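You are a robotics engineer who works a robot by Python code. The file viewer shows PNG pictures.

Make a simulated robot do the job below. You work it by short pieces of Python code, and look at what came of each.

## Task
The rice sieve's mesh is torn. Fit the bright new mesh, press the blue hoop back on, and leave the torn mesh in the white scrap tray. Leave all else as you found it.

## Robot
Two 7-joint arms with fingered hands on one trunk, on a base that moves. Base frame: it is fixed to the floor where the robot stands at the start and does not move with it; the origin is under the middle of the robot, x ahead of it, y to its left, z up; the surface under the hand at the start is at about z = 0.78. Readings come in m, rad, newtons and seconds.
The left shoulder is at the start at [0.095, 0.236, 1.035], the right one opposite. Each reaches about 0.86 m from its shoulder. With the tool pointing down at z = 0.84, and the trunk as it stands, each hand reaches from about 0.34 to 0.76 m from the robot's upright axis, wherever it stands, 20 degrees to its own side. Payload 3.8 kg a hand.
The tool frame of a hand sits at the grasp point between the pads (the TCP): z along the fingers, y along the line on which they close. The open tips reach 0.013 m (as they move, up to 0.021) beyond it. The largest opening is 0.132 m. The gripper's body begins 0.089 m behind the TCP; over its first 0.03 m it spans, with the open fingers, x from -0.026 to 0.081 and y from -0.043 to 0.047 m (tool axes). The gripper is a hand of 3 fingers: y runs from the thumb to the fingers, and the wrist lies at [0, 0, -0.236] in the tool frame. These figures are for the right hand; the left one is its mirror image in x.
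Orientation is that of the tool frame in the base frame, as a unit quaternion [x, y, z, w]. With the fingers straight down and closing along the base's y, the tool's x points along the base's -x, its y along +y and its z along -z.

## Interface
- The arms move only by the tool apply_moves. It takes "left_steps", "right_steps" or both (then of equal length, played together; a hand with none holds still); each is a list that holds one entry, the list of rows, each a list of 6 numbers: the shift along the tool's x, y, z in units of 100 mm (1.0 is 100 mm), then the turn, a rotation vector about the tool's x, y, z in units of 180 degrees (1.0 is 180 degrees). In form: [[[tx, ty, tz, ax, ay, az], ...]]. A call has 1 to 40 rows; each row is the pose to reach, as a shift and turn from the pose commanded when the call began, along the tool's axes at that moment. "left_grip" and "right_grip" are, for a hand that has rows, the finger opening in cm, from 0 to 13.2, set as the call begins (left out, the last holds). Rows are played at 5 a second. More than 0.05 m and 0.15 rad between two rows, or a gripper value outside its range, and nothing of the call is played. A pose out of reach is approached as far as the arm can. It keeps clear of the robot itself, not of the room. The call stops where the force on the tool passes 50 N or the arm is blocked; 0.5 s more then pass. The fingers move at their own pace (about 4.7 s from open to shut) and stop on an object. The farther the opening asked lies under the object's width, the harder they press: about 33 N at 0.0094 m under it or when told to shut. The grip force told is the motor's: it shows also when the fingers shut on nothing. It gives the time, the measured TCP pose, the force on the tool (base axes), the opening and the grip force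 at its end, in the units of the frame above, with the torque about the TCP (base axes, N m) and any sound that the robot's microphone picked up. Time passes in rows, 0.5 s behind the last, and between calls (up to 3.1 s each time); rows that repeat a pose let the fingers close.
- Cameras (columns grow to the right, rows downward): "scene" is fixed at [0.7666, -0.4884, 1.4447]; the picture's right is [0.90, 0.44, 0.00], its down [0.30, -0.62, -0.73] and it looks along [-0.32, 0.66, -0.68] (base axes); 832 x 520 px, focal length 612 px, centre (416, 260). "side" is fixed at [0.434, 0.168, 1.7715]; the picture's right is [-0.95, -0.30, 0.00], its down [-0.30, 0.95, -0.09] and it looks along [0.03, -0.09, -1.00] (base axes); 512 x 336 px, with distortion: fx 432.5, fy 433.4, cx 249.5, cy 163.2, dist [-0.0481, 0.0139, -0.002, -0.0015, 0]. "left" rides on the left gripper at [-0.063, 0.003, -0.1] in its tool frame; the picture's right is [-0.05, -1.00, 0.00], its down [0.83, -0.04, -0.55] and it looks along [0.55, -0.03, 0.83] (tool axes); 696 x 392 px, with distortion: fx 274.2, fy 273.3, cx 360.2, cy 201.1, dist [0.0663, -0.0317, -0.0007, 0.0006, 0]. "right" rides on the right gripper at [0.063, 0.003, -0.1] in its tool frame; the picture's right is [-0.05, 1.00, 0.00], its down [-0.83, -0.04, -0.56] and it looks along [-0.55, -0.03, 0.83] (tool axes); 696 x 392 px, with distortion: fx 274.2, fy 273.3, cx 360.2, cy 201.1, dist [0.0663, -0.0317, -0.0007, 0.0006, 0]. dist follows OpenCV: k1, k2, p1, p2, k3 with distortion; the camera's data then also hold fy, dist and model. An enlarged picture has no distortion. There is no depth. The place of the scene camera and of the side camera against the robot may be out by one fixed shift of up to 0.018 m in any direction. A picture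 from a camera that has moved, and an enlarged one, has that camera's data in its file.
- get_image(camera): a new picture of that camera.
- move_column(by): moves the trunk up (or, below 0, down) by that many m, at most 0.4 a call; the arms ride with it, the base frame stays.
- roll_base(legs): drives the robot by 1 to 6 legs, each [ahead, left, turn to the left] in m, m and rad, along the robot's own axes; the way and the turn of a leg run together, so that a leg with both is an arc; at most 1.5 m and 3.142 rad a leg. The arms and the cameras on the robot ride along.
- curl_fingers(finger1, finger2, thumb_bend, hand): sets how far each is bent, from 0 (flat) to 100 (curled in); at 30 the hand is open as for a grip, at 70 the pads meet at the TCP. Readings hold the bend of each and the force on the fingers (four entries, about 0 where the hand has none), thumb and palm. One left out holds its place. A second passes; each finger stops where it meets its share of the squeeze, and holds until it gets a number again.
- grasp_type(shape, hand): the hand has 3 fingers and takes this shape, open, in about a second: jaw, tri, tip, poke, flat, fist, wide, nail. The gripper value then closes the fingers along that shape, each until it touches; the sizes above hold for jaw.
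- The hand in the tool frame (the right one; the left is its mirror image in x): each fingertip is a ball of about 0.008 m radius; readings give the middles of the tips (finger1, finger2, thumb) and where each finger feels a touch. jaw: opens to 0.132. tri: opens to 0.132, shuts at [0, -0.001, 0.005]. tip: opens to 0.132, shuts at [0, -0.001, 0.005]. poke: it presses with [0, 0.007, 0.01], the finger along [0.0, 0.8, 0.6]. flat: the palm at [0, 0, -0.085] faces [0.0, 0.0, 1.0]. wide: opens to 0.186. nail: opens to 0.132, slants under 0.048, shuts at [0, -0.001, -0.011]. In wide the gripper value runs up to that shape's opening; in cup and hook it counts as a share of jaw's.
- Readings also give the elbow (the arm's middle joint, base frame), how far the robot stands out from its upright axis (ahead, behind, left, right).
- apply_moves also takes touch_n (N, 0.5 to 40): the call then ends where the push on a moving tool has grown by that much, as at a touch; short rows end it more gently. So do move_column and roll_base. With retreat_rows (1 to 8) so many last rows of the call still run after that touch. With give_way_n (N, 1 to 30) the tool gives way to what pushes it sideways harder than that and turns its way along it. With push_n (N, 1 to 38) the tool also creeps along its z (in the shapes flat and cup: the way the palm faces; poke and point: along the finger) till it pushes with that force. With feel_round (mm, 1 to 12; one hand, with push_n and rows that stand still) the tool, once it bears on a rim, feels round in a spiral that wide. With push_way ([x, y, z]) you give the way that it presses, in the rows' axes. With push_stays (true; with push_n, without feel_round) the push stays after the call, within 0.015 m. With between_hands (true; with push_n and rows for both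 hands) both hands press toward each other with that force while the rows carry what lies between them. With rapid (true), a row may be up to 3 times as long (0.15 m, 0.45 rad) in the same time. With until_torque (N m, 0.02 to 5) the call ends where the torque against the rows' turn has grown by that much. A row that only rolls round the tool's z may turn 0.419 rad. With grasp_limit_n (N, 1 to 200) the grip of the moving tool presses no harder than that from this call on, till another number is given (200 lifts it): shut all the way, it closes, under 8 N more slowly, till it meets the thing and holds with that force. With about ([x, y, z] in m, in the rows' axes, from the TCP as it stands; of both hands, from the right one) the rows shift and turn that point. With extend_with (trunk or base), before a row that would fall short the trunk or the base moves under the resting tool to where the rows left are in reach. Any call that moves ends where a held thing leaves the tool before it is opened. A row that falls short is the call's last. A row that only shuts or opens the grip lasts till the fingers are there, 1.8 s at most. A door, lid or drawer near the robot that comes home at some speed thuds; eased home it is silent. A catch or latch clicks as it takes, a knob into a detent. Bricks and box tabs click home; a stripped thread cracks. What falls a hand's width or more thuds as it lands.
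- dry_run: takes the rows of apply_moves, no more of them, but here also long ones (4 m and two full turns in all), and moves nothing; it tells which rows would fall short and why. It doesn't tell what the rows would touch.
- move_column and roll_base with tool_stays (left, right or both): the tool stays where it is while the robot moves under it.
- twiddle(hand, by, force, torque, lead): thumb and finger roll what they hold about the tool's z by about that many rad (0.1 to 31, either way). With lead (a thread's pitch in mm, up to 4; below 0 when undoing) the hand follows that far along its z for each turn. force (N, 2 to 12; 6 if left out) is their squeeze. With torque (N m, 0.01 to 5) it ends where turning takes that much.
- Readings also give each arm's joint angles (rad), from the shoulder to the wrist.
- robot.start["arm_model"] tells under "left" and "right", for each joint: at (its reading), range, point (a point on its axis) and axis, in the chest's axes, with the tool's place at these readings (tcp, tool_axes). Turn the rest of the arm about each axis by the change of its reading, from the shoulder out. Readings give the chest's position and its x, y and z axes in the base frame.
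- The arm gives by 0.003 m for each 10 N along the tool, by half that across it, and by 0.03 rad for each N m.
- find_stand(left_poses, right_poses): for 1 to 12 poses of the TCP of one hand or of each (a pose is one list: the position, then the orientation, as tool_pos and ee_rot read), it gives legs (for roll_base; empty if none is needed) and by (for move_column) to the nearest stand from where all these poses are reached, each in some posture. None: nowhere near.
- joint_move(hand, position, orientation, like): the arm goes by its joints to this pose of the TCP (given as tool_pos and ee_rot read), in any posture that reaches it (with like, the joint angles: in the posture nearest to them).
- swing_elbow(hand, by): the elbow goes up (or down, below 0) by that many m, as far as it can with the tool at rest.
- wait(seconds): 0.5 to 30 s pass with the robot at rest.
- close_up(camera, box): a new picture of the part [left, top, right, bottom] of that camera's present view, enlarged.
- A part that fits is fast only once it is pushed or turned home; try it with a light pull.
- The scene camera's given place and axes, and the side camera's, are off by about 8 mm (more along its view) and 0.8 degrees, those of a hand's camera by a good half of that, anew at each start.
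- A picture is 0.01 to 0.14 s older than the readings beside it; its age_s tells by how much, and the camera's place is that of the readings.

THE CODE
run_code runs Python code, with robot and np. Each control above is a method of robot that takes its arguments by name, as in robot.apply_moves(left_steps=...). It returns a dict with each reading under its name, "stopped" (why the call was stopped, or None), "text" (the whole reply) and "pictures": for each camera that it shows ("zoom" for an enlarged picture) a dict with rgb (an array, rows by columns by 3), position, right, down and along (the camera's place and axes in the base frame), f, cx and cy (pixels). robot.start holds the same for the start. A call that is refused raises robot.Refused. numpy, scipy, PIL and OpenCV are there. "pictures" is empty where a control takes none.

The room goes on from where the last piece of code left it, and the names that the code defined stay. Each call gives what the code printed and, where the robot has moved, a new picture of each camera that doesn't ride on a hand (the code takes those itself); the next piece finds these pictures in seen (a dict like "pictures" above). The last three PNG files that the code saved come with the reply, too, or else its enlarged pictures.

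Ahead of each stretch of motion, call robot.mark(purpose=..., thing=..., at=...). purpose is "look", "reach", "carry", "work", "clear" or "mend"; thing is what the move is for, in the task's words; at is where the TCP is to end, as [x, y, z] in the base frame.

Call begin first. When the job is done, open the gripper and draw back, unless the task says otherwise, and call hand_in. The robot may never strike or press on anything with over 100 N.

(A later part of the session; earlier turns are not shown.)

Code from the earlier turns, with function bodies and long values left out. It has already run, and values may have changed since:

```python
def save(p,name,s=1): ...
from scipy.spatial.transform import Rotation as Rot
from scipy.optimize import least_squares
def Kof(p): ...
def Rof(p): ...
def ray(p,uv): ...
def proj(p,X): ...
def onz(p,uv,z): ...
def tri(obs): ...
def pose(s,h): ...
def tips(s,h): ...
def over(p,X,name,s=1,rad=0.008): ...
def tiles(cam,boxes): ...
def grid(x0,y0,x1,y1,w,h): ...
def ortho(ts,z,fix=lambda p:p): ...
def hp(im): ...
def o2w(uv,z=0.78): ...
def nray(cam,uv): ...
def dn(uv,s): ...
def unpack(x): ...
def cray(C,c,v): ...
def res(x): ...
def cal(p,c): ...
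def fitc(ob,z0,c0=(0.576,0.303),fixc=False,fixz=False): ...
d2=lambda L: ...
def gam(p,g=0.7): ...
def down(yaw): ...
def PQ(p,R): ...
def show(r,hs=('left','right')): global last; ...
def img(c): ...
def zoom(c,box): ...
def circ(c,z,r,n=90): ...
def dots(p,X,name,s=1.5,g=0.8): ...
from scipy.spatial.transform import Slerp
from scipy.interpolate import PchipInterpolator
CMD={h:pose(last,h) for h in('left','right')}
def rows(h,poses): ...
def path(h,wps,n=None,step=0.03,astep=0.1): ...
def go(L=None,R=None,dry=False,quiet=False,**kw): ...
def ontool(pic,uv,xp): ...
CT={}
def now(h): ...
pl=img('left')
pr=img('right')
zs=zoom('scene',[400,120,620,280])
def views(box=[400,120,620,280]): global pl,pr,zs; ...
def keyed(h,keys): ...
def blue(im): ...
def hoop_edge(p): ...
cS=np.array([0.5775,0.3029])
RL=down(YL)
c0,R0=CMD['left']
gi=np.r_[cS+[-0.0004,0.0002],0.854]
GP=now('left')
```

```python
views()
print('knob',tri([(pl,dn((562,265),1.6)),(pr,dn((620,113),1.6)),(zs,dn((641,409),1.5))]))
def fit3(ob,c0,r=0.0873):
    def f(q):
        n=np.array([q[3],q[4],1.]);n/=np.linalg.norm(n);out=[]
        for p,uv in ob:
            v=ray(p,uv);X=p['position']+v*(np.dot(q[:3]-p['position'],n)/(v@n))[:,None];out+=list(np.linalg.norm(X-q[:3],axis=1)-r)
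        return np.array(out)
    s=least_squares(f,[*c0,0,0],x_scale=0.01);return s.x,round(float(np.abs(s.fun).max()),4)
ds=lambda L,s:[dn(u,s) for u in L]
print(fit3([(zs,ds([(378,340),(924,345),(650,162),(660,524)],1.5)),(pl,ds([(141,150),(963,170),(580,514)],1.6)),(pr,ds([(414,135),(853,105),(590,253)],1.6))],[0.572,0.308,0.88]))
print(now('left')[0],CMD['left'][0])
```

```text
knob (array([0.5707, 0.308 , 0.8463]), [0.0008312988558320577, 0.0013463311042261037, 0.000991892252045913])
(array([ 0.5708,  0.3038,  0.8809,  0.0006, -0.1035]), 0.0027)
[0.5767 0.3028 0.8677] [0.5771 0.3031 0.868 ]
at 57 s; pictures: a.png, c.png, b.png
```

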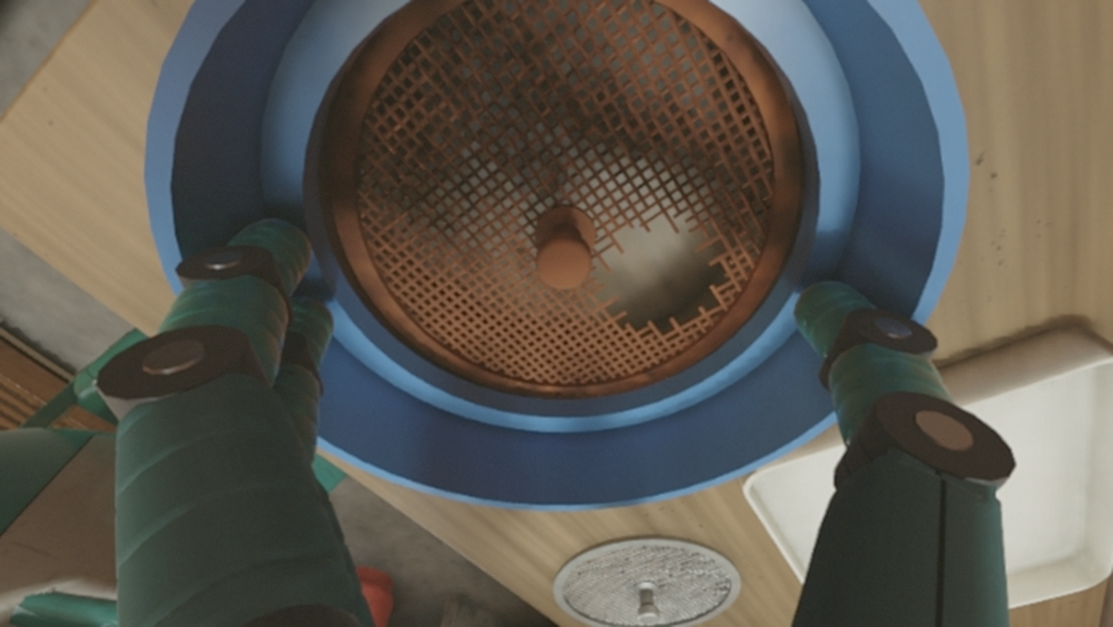

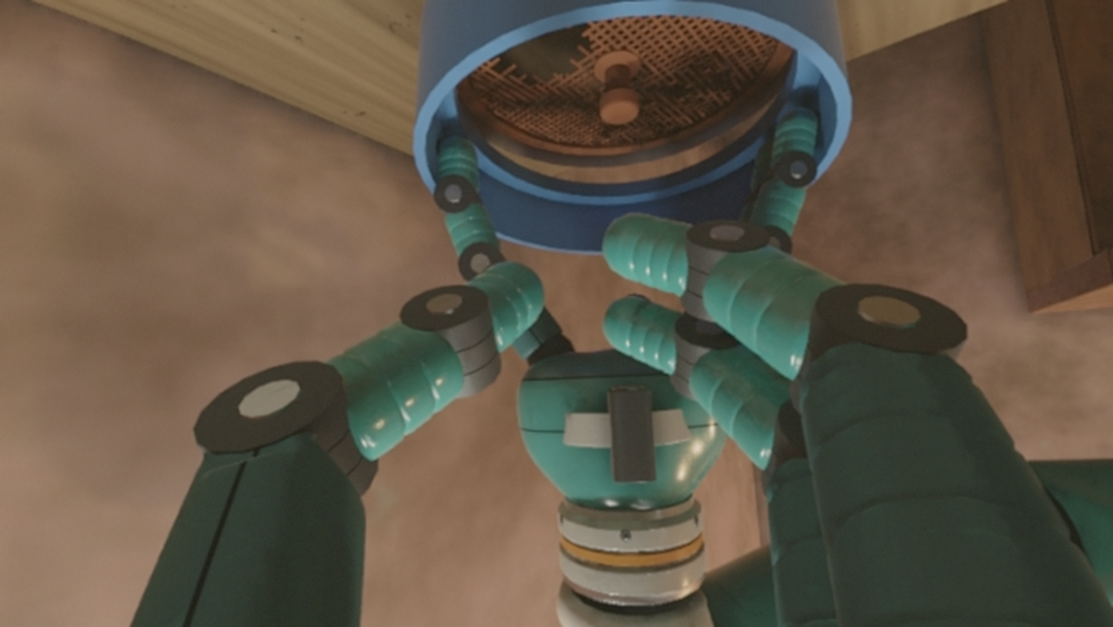

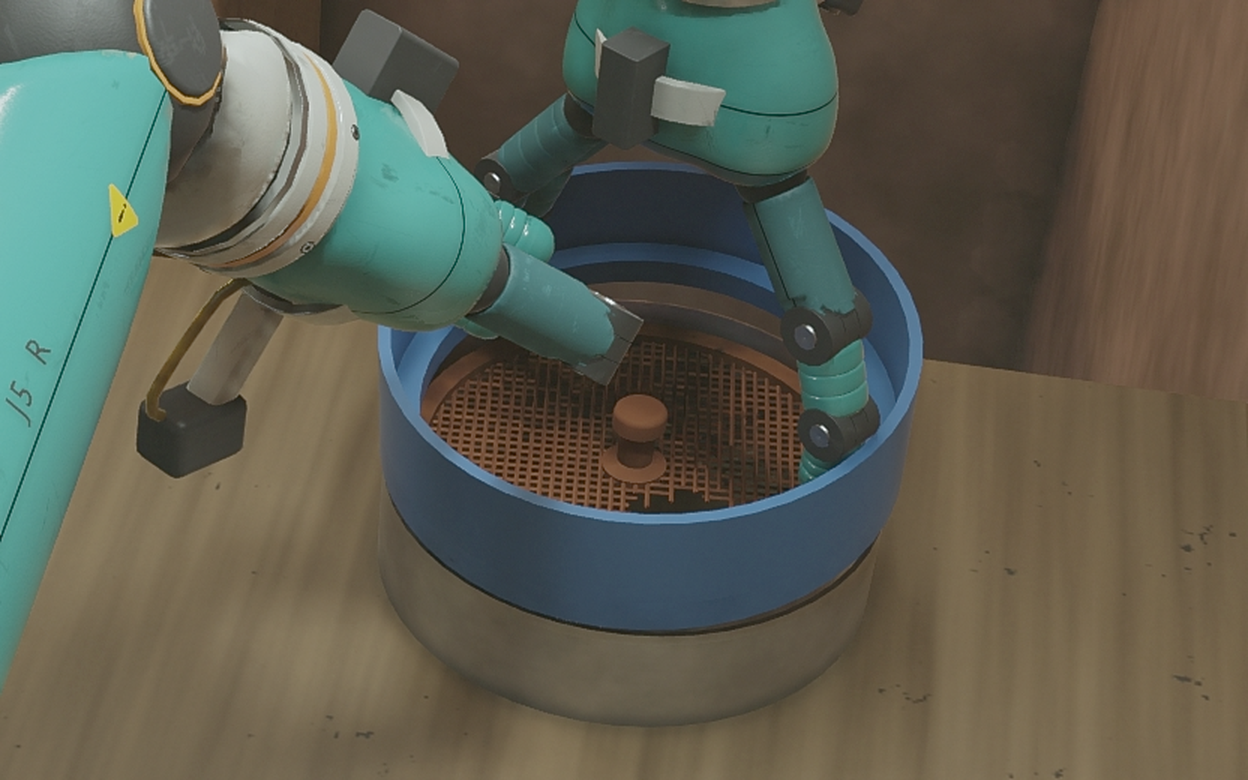

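```python
cS=np.array([0.5707,0.3085]);YG=0.6;RG=down(YG);yG=RG.apply([0,1,0])
def LG(c,z): return np.r_[c,z]+0.0848*yG
def RGp(c,z): return np.r_[c,z]-0.0847*yG
c0,R0=CMD['left']
robot.mark(purpose='mend',thing='blue hoop',at=(c0+[0,0.002,-0.0115]).tolist())
r=go(L=[(c0+np.array([0,0.002,-0.0115])*k,R0) for k in(.35,.7,1)])
CMD['left']=now('left');CMD['right']=now('right');c0=CMD['left'][0];c2,R2=CMD['right']
LP=keyed('left',[(2,c0,RL),(6,c0+[-0.005,0.008,0.037],down(1.15)),(13,LG(cS,0.897),RG),(17,LG(cS,0.890),RG)])
Rm=Slerp([0,1],Rot.concatenate([R2,RG]))(0.3)
RP=keyed('right',[(7,c2+[0.025,-0.005,-0.003],Rm),(15,RGp(cS,0.902),RG),(17,RGp(cS,0.890),RG)])
t=robot.dry_run(left_steps=rows('left',LP),right_steps=rows('right',RP))['text'];print(t)
if t.startswith('every row'):
    robot.mark(purpose='mend',thing='blue hoop',at=LG(cS,0.890).tolist())
    r=go(L=LP,R=RP,left_grip=3.0,right_grip=3.0,grasp_limit_n=200)
views()
```

```text
t 59.1 stopped None
left pos [0.5782, 0.3067, 0.8572] rot [-0.564, 0.826, -0.001, -0.001] F [1.0, 1.3, -1.4] T [-0.08, -0.04, 0.0] w 0.1344 gf 0.1 [9.0, 0.0, 0.0, 0.0, 9.3, 0.1]
   tips [[-0.0121, 0.0795, 0.0022], [0.0117, 0.0802, 0.0039], [-0.0001, -0.0707, 0.0036]] q [2.075, 0.908, -1.29, 1.644, -1.454, 1.606, 0.586] elb [0.3816, 0.5336, 1.0815]
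left_touch: [[-0.016, 0.086, -0.0004], -, [-0.0029, -0.0789, 0.0022]]
left joints allow a turn about the tool's z of: [3.491, -2.443]
robot x, y, heading: [0.08, 0.1021, 0.242]
chest position: [0.1274, 0.1149, 1.0357]
every row is in reach
left fingertips at the last pose, as now bent (base frame): [[0.488, 0.452, 0.887], [0.468, 0.438, 0.888], [0.563, 0.322, 0.885]]
right fingertips at the last pose, as now bent (base frame): [[0.601, 0.243, 0.886], [0.621, 0.256, 0.886], [0.629, 0.224, 0.887]]
t 65.3 stopped None
left pos [0.5237, 0.3792, 0.8903] rot [-0.297, 0.955, 0.002, -0.005] F [0.5, 0.3, -0.7] T [-0.03, 0.02, -0.02] w 0.0308 gf 0.1 [0.0, 0.1, 0.0, 0.1, 0.0, 0.0]
   tips [[-0.0124, 0.0225, 0.0048], [0.0117, 0.0231, 0.0052], [-0.0003, -0.0237, 0.0045]] q [2.039, 1.178, -1.203, 1.862, -1.379, 1.672, -0.045] elb [0.3223, 0.5961, 1.0929]
right pos [0.6189, 0.2375, 0.8911] rot [-0.297, 0.955, 0.002, 0.0] F [-1.2, -0.3, -0.3] T [-0.01, 0.02, 0.0] w 0.0302 gf 0.0 [0.1, 0.0, 0.0, 0.0, 0.1, 0.1]
   tips [[0.0122, 0.0222, 0.0055], [-0.0122, 0.023, 0.0063], [0.0007, -0.0236, 0.0041]] q [2.11, 0.634, -1.157, 1.344, 1.611, -1.747, -0.749] elb [0.5485, -0.0491, 1.0743]
left joints allow a turn about the tool's z of: [2.967, -3.142]
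right joints allow a turn about the tool's z of: [3.665, -2.269]
robot x, y, heading: [0.08, 0.102, 0.242]
chest position: [0.1273, 0.1147, 1.0361]
at 65 s; pictures: scene, side, a.png, c.png, b.png
```

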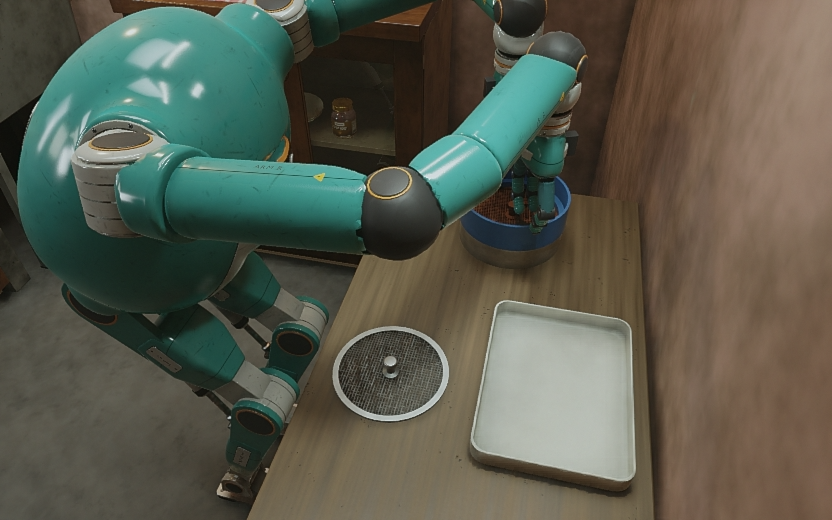

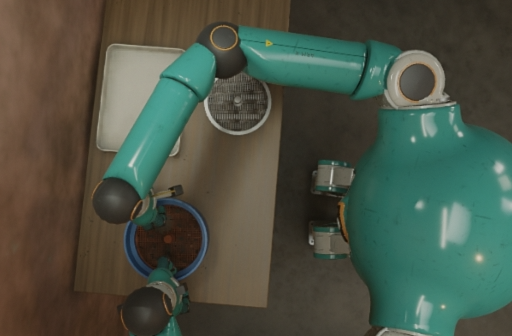

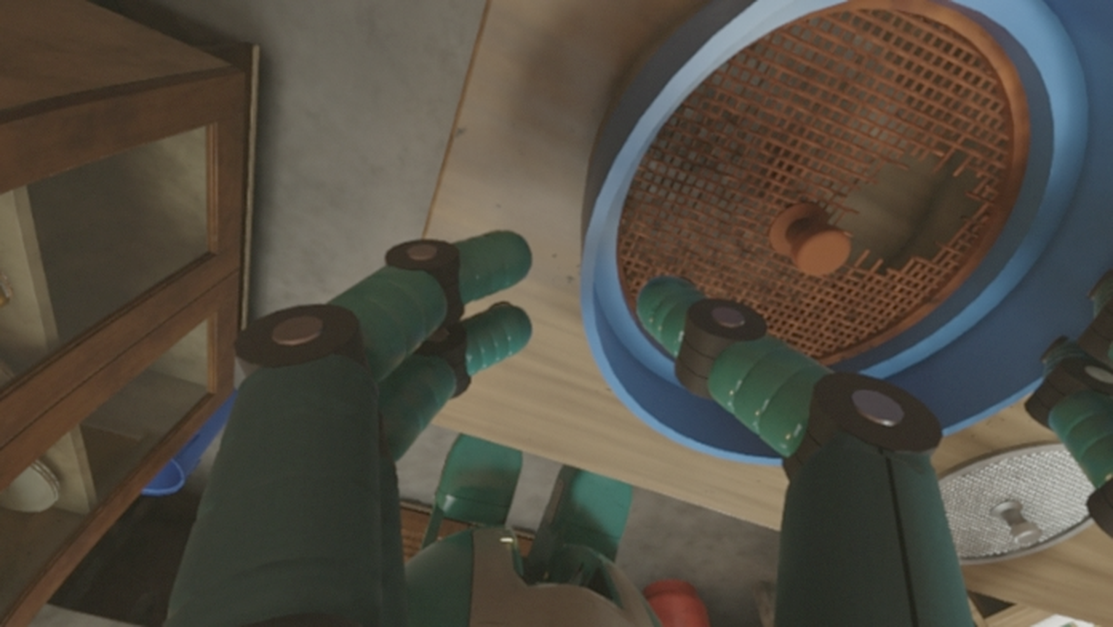

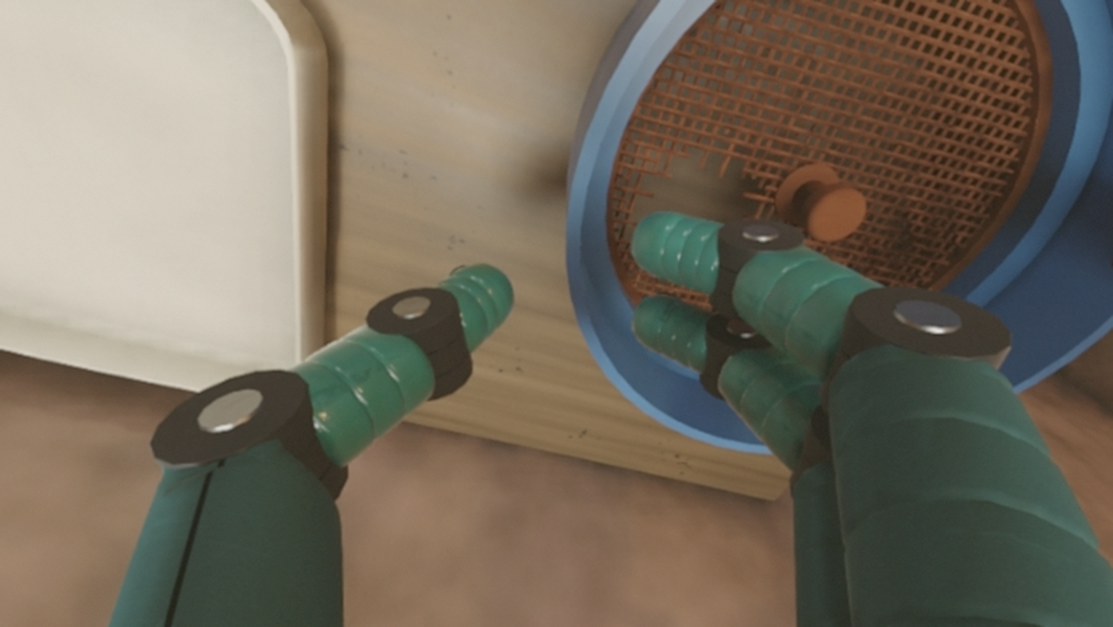

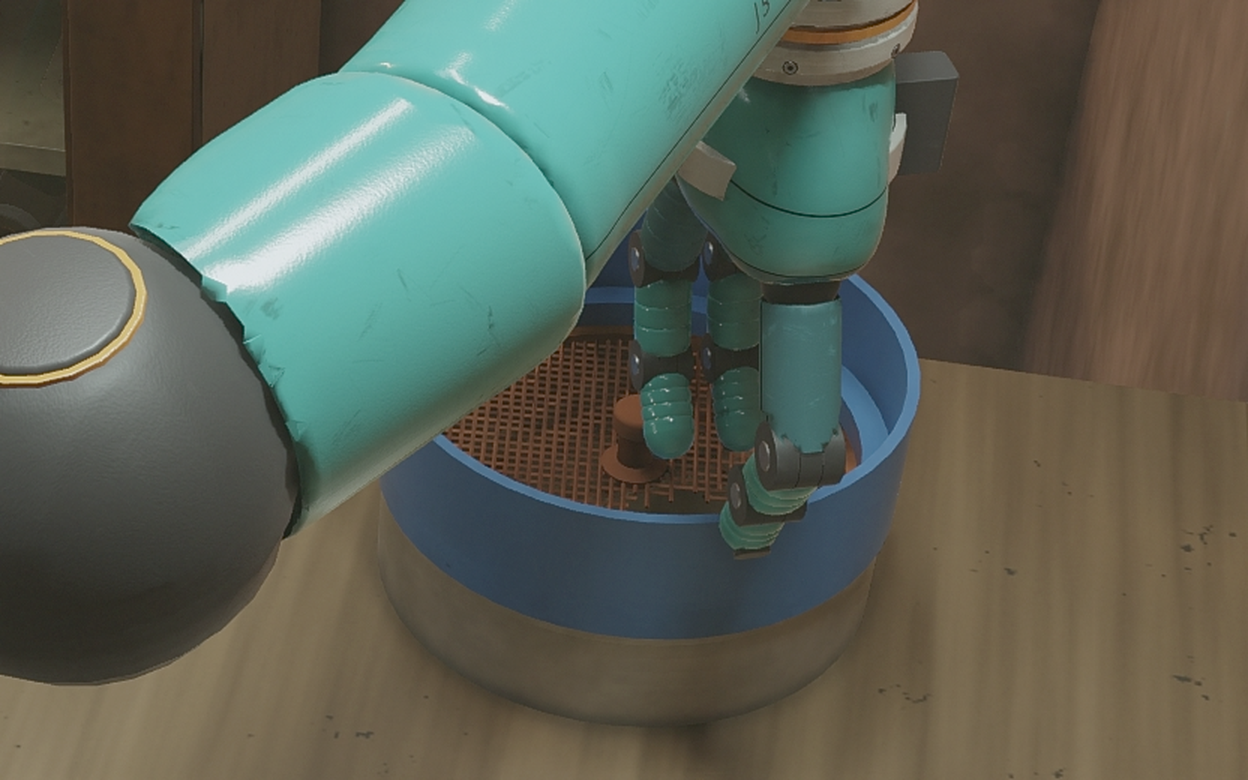

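```python
print('knob',tri([(pl,dn((824,252),1.6)),(pr,dn((837,213),1.6))]))
from scipy.ndimage import map_coordinates,gaussian_filter
def edges(p,c,z,r,feat,sign,span=0.003,n=180,thr=0.0):
    F=gaussian_filter(feat(p['rgb']),0.8);a=np.linspace(0,2*np.pi,n,endpoint=False);out=[];ts=np.linspace(-span,span,41);H_,W_=F.shape
    for ai in a:
        X=np.c_[c[0]+(r+ts)*np.cos(ai),c[1]+(r+ts)*np.sin(ai),np.full(len(ts),z)]
        cc=(X-p['position'])@Rof(p)
        if (cc[:,2]<=0).any() or (np.hypot(cc[:,0],cc[:,1])>1.45*cc[:,2]).any(): continue
        uv=proj(p,X)
        if uv.min()<2 or uv[:,0].max()>W_-3 or uv[:,1].max()>H_-3: continue
        v=map_coordinates(F,[uv[:,1],uv[:,0]],order=1);g=gaussian_filter(np.gradient(v),1.5)*sign;k=g.argmax()
        if 3<k<37 and sign*(v[min(k+7,40)]-v[max(k-7,0)])>thr: out.append(uv[k])
    return np.array(out)
def fitxy(p,uv,z,c0,r=None):
    X=onz(p,uv,z)[:,:2]
    s=least_squares(lambda q:np.linalg.norm(X-q[:2],axis=1)-(q[2] if r is None else r),[*c0,0.085],loss='cauchy',f_scale=0.0004,x_scale=0.01)
    return s.x if r is None else s.x[:2],len(X),round(float(np.median(np.abs(s.fun))),5)
zd=zoom('side',[110,185,222,290])
bl=lambda im: im[...,2].astype(float)
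for nm,p in(('scene',zs),('side',zd),('left',pl),('right',pr)):
    uv=edges(p,cS,0.869,0.0873,bl,-1,thr=25);print(nm,fitxy(p,uv,0.869,cS),fitxy(p,uv,0.869,cS,0.0873))
dots(zd,circ(cS,0.869,0.0873),'a.png',2)
print(now('left')[0],CMD['left'][0],now('right')[0],CMD['right'][0])
```

```text
knob (array([0.5705, 0.3077, 0.8456]), [0.0006785297019622585, 0.0006785297019622498])
scene (array([0.5708, 0.3104, 0.0876]), 81, 7e-05) (array([0.5711, 0.3101]), 81, 0.00011)
side (array([0.572 , 0.3088, 0.0874]), 139, 7e-05) (array([0.572 , 0.3088]), 139, 9e-05)
left (array([0.571 , 0.3065, 0.0873]), 72, 6e-05) (array([0.5711, 0.3064]), 72, 6e-05)
right (array([0.5712, 0.3088, 0.0869]), 58, 7e-05) (array([0.5708, 0.309 ]), 58, 0.00013)
[0.5222 0.3778 0.8903] [0.5228 0.3785 0.89  ] [0.6186 0.2385 0.8894] [0.6185 0.2386 0.89  ]
at 65 s; pictures: a.png
```

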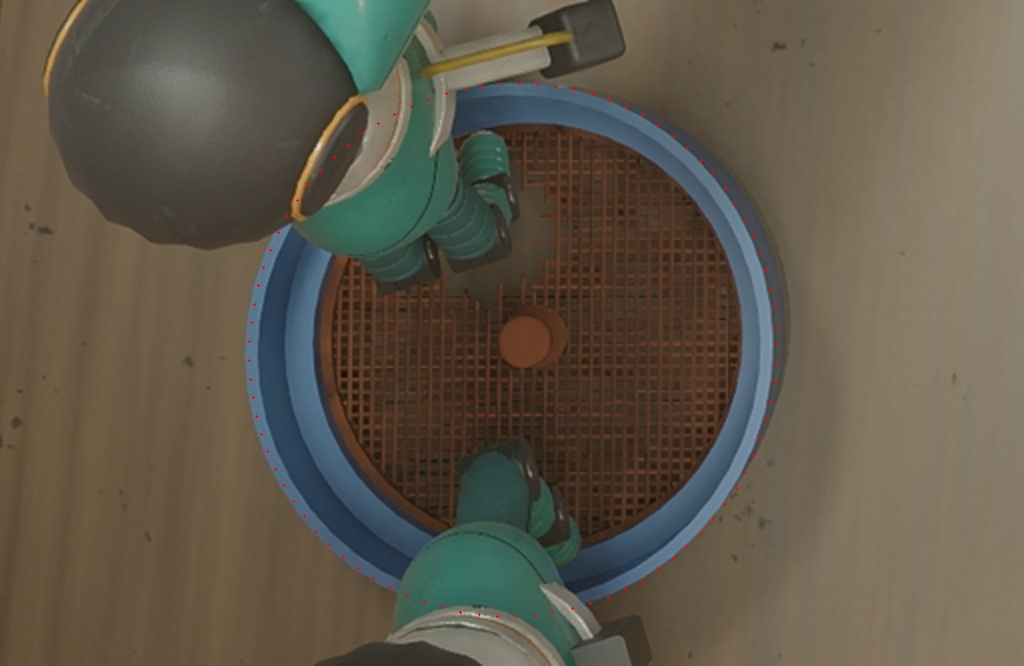

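```python
CT['left']=(np.array([-0.0628,0.0022,-0.0992]),CT['left'][1])
cS=np.array([0.5713,0.3086]);ZG=0.860
robot.mark(purpose='reach',thing='blue hoop',at=LG(cS,ZG).tolist())
r=go(L=path('left',[(LG(cS,ZG),RG)],n=4),R=path('right',[(RGp(cS,ZG),RG)],n=4),left_grip=1.8,right_grip=1.8,quiet=True)
r=go(L=[CMD['left']]*2,R=[CMD['right']]*2,left_grip=0,right_grip=0)
G_L=img('left');G_R=img('right');GP={h:now(h) for h in('left','right')}
if min(r['left_finger_force'],r['right_finger_force'])>15:
    robot.mark(purpose='carry',thing='blue hoop',at=LG(cS,ZG+0.018).tolist())
    r=go(L=path('left',[(LG(cS,ZG+0.018),RG)],n=4),R=path('right',[(RGp(cS,ZG+0.018),RG)],n=4))
views()
```

```text
t 68.2 stopped None
left pos [0.524, 0.3794, 0.8594] rot [-0.297, 0.955, 0.002, -0.005] F [0.9, -1.1, -0.2] T [-0.03, 0.03, 0.01] w 0.0002 gf 32.6 [14.6, 14.5, 0.0, 0.1, 30.6, 0.0]
   tips [[-0.0117, 0.0047, 0.004], [0.012, 0.006, 0.0043], [0.0002, -0.0059, 0.0025]] q [1.984, 1.171, -1.22, 1.88, -1.429, 1.623, -0.042] elb [0.3236, 0.5998, 1.0816]
right pos [0.6214, 0.238, 0.86] rot [-0.299, 0.954, 0.003, 0.0] F [-0.8, 1.3, 0.2] T [-0.01, 0.02, 0.03] w 0.0026 gf 33.4 [15.2, 15.5, 0.1, 0.0, 29.2, 0.0]
   tips [[0.0125, 0.0086, 0.0042], [-0.0116, 0.0088, 0.0043], [0.0, -0.0071, 0.0032]] q [2.059, 0.628, -1.171, 1.36, 1.574, -1.705, -0.747] elb [0.5458, -0.0505, 1.0554]
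left_mean force: [0.26, -0.38, 0.18]
left_touch: [[-0.0113, 0.0014, 0.0044], [0.0109, 0.0015, 0.0039], [-0.0001, -0.0006, 0.0028]]
right_mean force: [-0.48, 0.17, 0.01]
right_touch: [[0.0122, 0.0045, 0.0046], [-0.0119, 0.004, 0.0046], [0.0005, -0.0006, 0.0037]]
left joints allow a turn about the tool's z of: [2.967, -2.967]
right joints allow a turn about the tool's z of: [3.665, -2.269]
robot x, y, heading: [0.08, 0.102, 0.242]
chest position: [0.1274, 0.1147, 1.0361]
t 69.3 stopped None
left pos [0.5234, 0.3791, 0.8775] rot [-0.298, 0.954, 0.002, -0.005] F [0.5, -0.1, -1.5] T [0.06, 0.0, -0.06] w 0.0002 gf 32.6 [15.0, 14.9, 0.0, 0.0, 30.4, 0.0]
   tips [[-0.0117, 0.0047, 0.004], [0.012, 0.006, 0.0043], [0.0002, -0.0059, 0.0025]] q [2.012, 1.173, -1.203, 1.868, -1.4, 1.656, -0.042] elb [0.3254, 0.5961, 1.0902]
right pos [0.6207, 0.2373, 0.88] rot [-0.299, 0.954, 0.003, 0.0] F [-0.7, 0.2, 0.0] T [0.03, 0.06, 0.04] w 0.0023 gf 33.0 [15.0, 15.4, 0.0, 0.0, 29.8, 0.0]
   tips [[0.0125, 0.0086, 0.0042], [-0.0116, 0.0088, 0.0043], [0.0, -0.0071, 0.0032]] q [2.086, 0.63, -1.155, 1.347, 1.59, -1.735, -0.75] elb [0.5488, -0.0495, 1.0634]
left_touch: [[-0.0104, 0.0006, 0.0037], [0.0112, 0.0011, 0.0035], [-0.0002, -0.0008, 0.0032]]
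right_touch: [[0.0122, 0.0048, 0.004], [-0.0118, 0.0041, 0.0034], [0.0004, -0.0014, 0.003]]
left joints allow a turn about the tool's z of: [2.967, -2.967]
right joints allow a turn about the tool's z of: [3.665, -2.094]
robot x, y, heading: [0.08, 0.102, 0.242]
chest position: [0.1273, 0.1147, 1.0361]
at 69 s; pictures: scene, side, a.png, c.png, b.png
```

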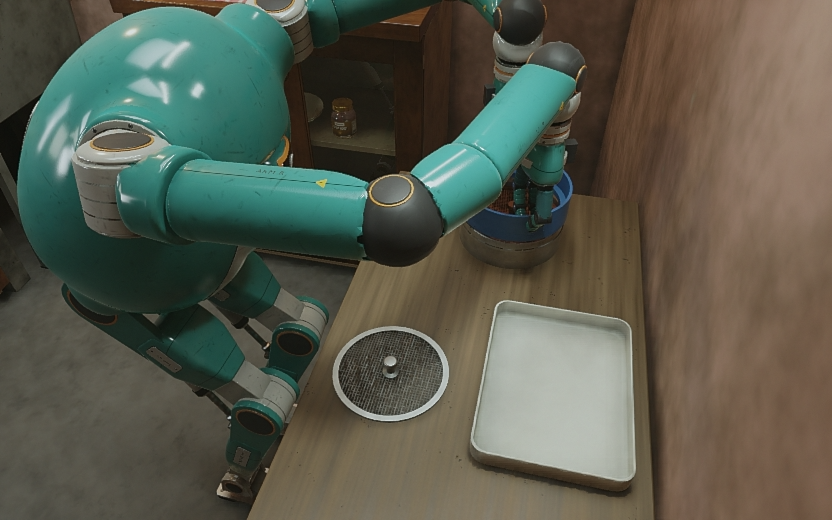

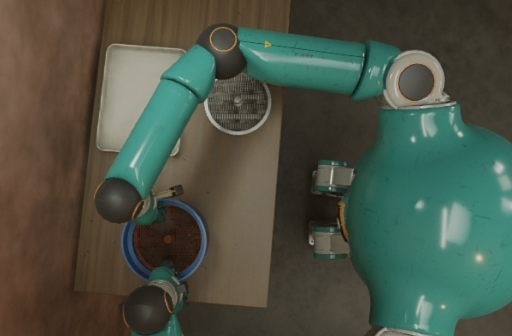

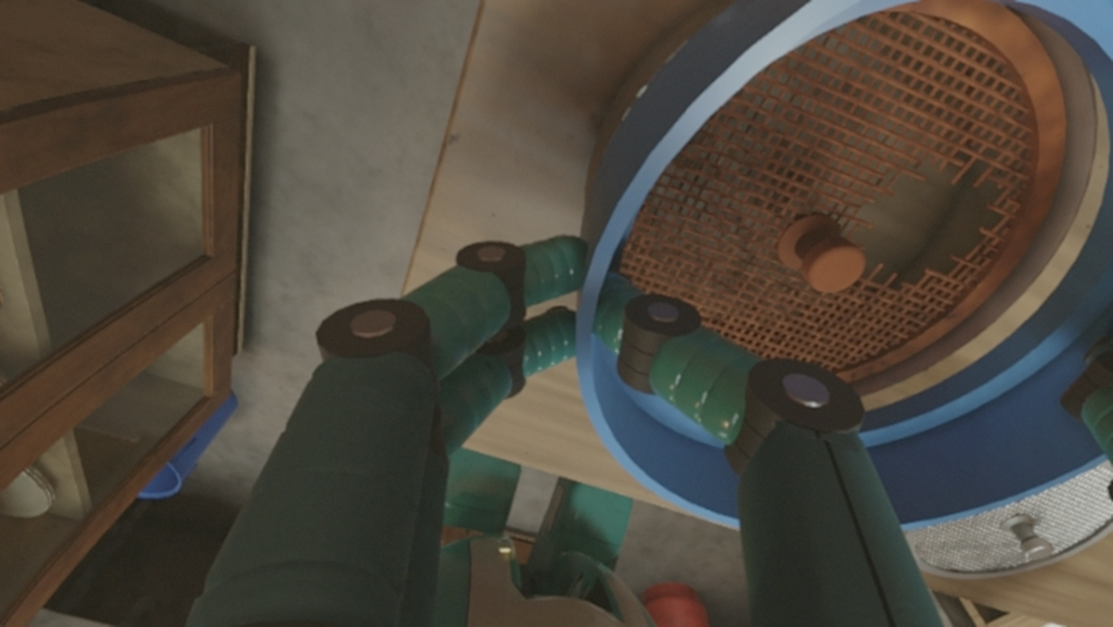

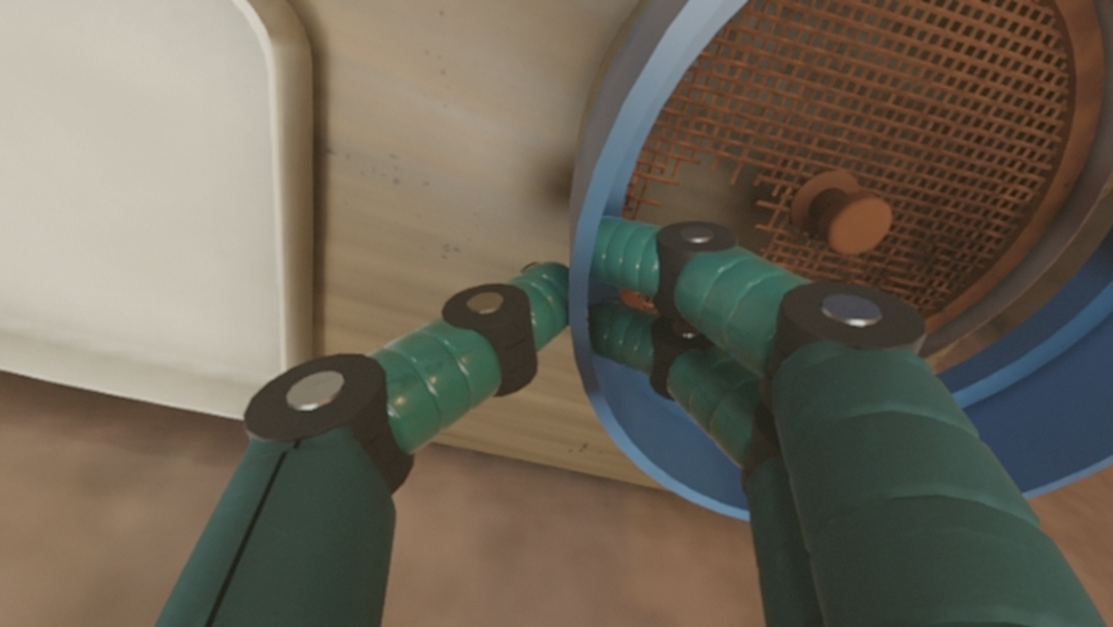

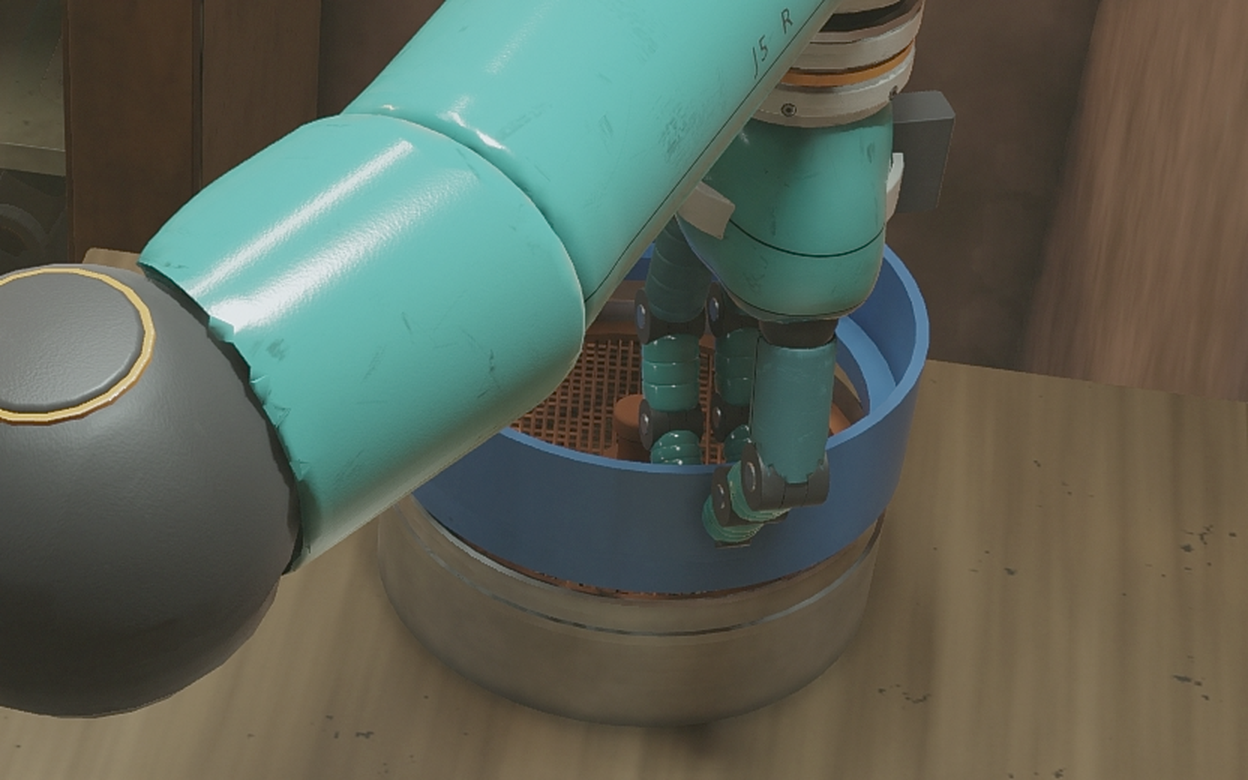

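```python
HO={'c':np.r_[cS,ZG+0.018],'yaw':YG}
def both(keys):
    t=np.array([0]+[k[0] for k in keys],float);v=np.array([np.r_[HO['c'],HO['yaw']]]+[np.r_[k[1],k[2]] for k in keys])
    out={'left':[],'right':[]}
    for q in PchipInterpolator(t,v)(np.arange(1,int(t[-1])+1)):
        D=Rot.from_euler('z',q[3]-HO['yaw'])
        for h in out: out[h].append((q[:3]+D.apply(CMD[h][0]-HO['c']),D*CMD[h][1]))
    return out['left'],out['right']
cP=np.array([0.386,0.337]);YP=0.4
LP,RP=both([(3,np.r_[cS+[-0.003,0],ZG+0.040],YG),(7,[0.48,0.323,ZG+0.046],0.5),(11,np.r_[cP+[0.002,0],ZG+0.030],YP),(14,np.r_[cP,ZG-0.017],YP),(16,np.r_[cP,ZG-0.034],YP),(18,np.r_[cP,ZG-0.0395],YP)])
t=robot.dry_run(left_steps=rows('left',LP),right_steps=rows('right',RP))['text'];print(t)
if t.startswith('every row'):
    robot.mark(purpose='carry',thing='blue hoop',at=LP[-1][0].tolist())
    r=go(L=LP,R=RP);HO={'c':np.r_[cP,ZG-0.0395],'yaw':YP}
views([340,110,620,290])
```

```text
every row is in reach
left fingertips at the last pose, as now bent (base frame): [[0.362, 0.425, 0.818], [0.339, 0.416, 0.818], [0.355, 0.409, 0.819]]
right fingertips at the last pose, as now bent (base frame): [[0.406, 0.261, 0.817], [0.428, 0.27, 0.817], [0.423, 0.251, 0.818]]
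t 73.4 stopped None
left pos [0.3521, 0.4153, 0.8209] rot [-0.201, 0.979, 0.001, -0.002] F [0.7, -2.6, -0.1] T [0.02, 0.05, 0.04] w 0.0002 gf 32.4 [14.8, 14.1, 0.0, 0.1, 31.5, 0.0]
   tips [[-0.0117, 0.0047, 0.004], [0.012, 0.006, 0.0043], [0.0002, -0.0059, 0.0025]] q [1.491, 1.567, -0.806, 2.513, -1.447, 1.567, -0.063] elb [0.1934, 0.666, 1.0551]
right pos [0.4205, 0.2575, 0.8217] rot [-0.202, 0.979, 0.0, 0.0] F [-0.1, 2.2, -0.4] T [0.04, 0.03, 0.0] w 0.0027 gf 33.7 [15.5, 16.3, 0.0, 0.0, 29.2, 0.1]
   tips [[0.0125, 0.0086, 0.0042], [-0.0116, 0.0088, 0.0043], [0.0, -0.0071, 0.0032]] q [2.054, 0.508, -1.241, 1.909, 1.587, -1.637, 0.115] elb [0.5432, -0.0141, 1.0381]
left_touch: [[-0.0119, 0.0008, 0.0033], [0.0107, 0.0012, 0.0037], [-0.0004, -0.0017, 0.0028]]
right_touch: [[0.0116, 0.0046, 0.0039], [-0.0119, 0.0046, 0.005], [0.0006, -0.0013, 0.0032]]
left joints allow a turn about the tool's z of: [2.967, -2.967]
right joints allow a turn about the tool's z of: [2.793, -2.967]
robot x, y, heading: [0.08, 0.102, 0.242]
chest position: [0.1278, 0.1134, 1.0336]
at 73 s; pictures: scene, side, a.png, c.png, b.png
```

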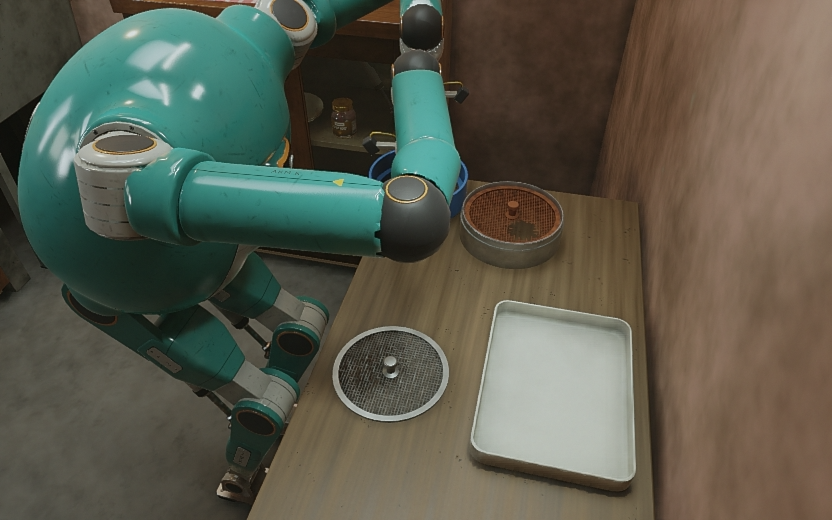

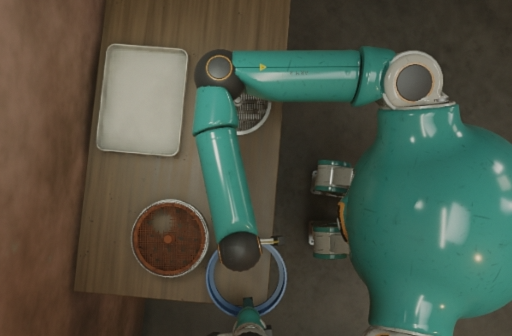

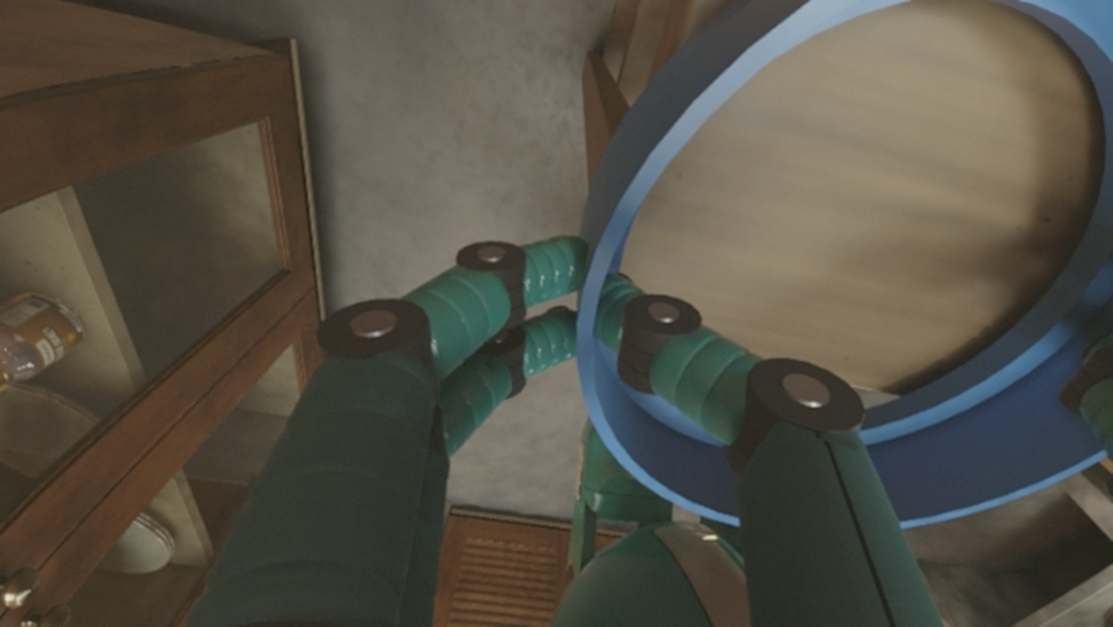

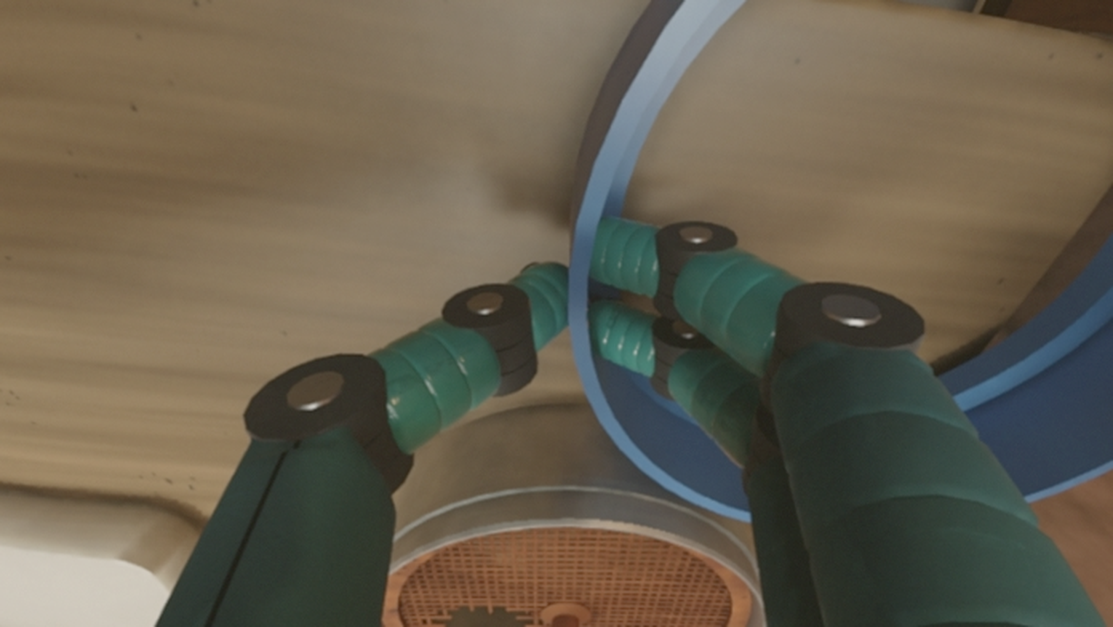

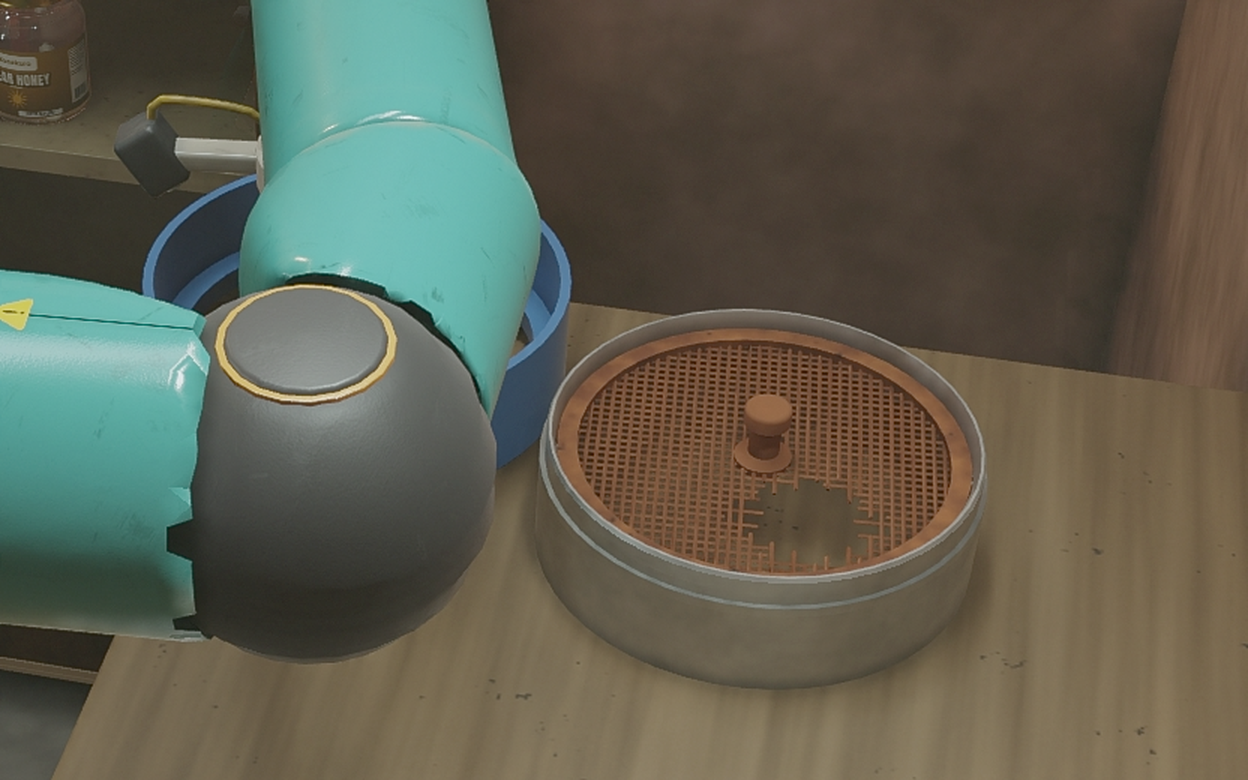

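```python
PARK_R=CMD['right'];PARK_Rm=now('right');PARK_img=pr
B_s=zoom('scene',[448,178,578,272]);B_d=zoom('side',[120,192,220,284])
save(gam(B_s),'a.png',1.6);save(gam(B_d),'b.png',2.4)
print(B_s['rgb'].shape,B_d['rgb'].shape)
```

```text
(520, 832, 3) (333, 512, 3)
at 73 s; pictures: a.png, b.png
```

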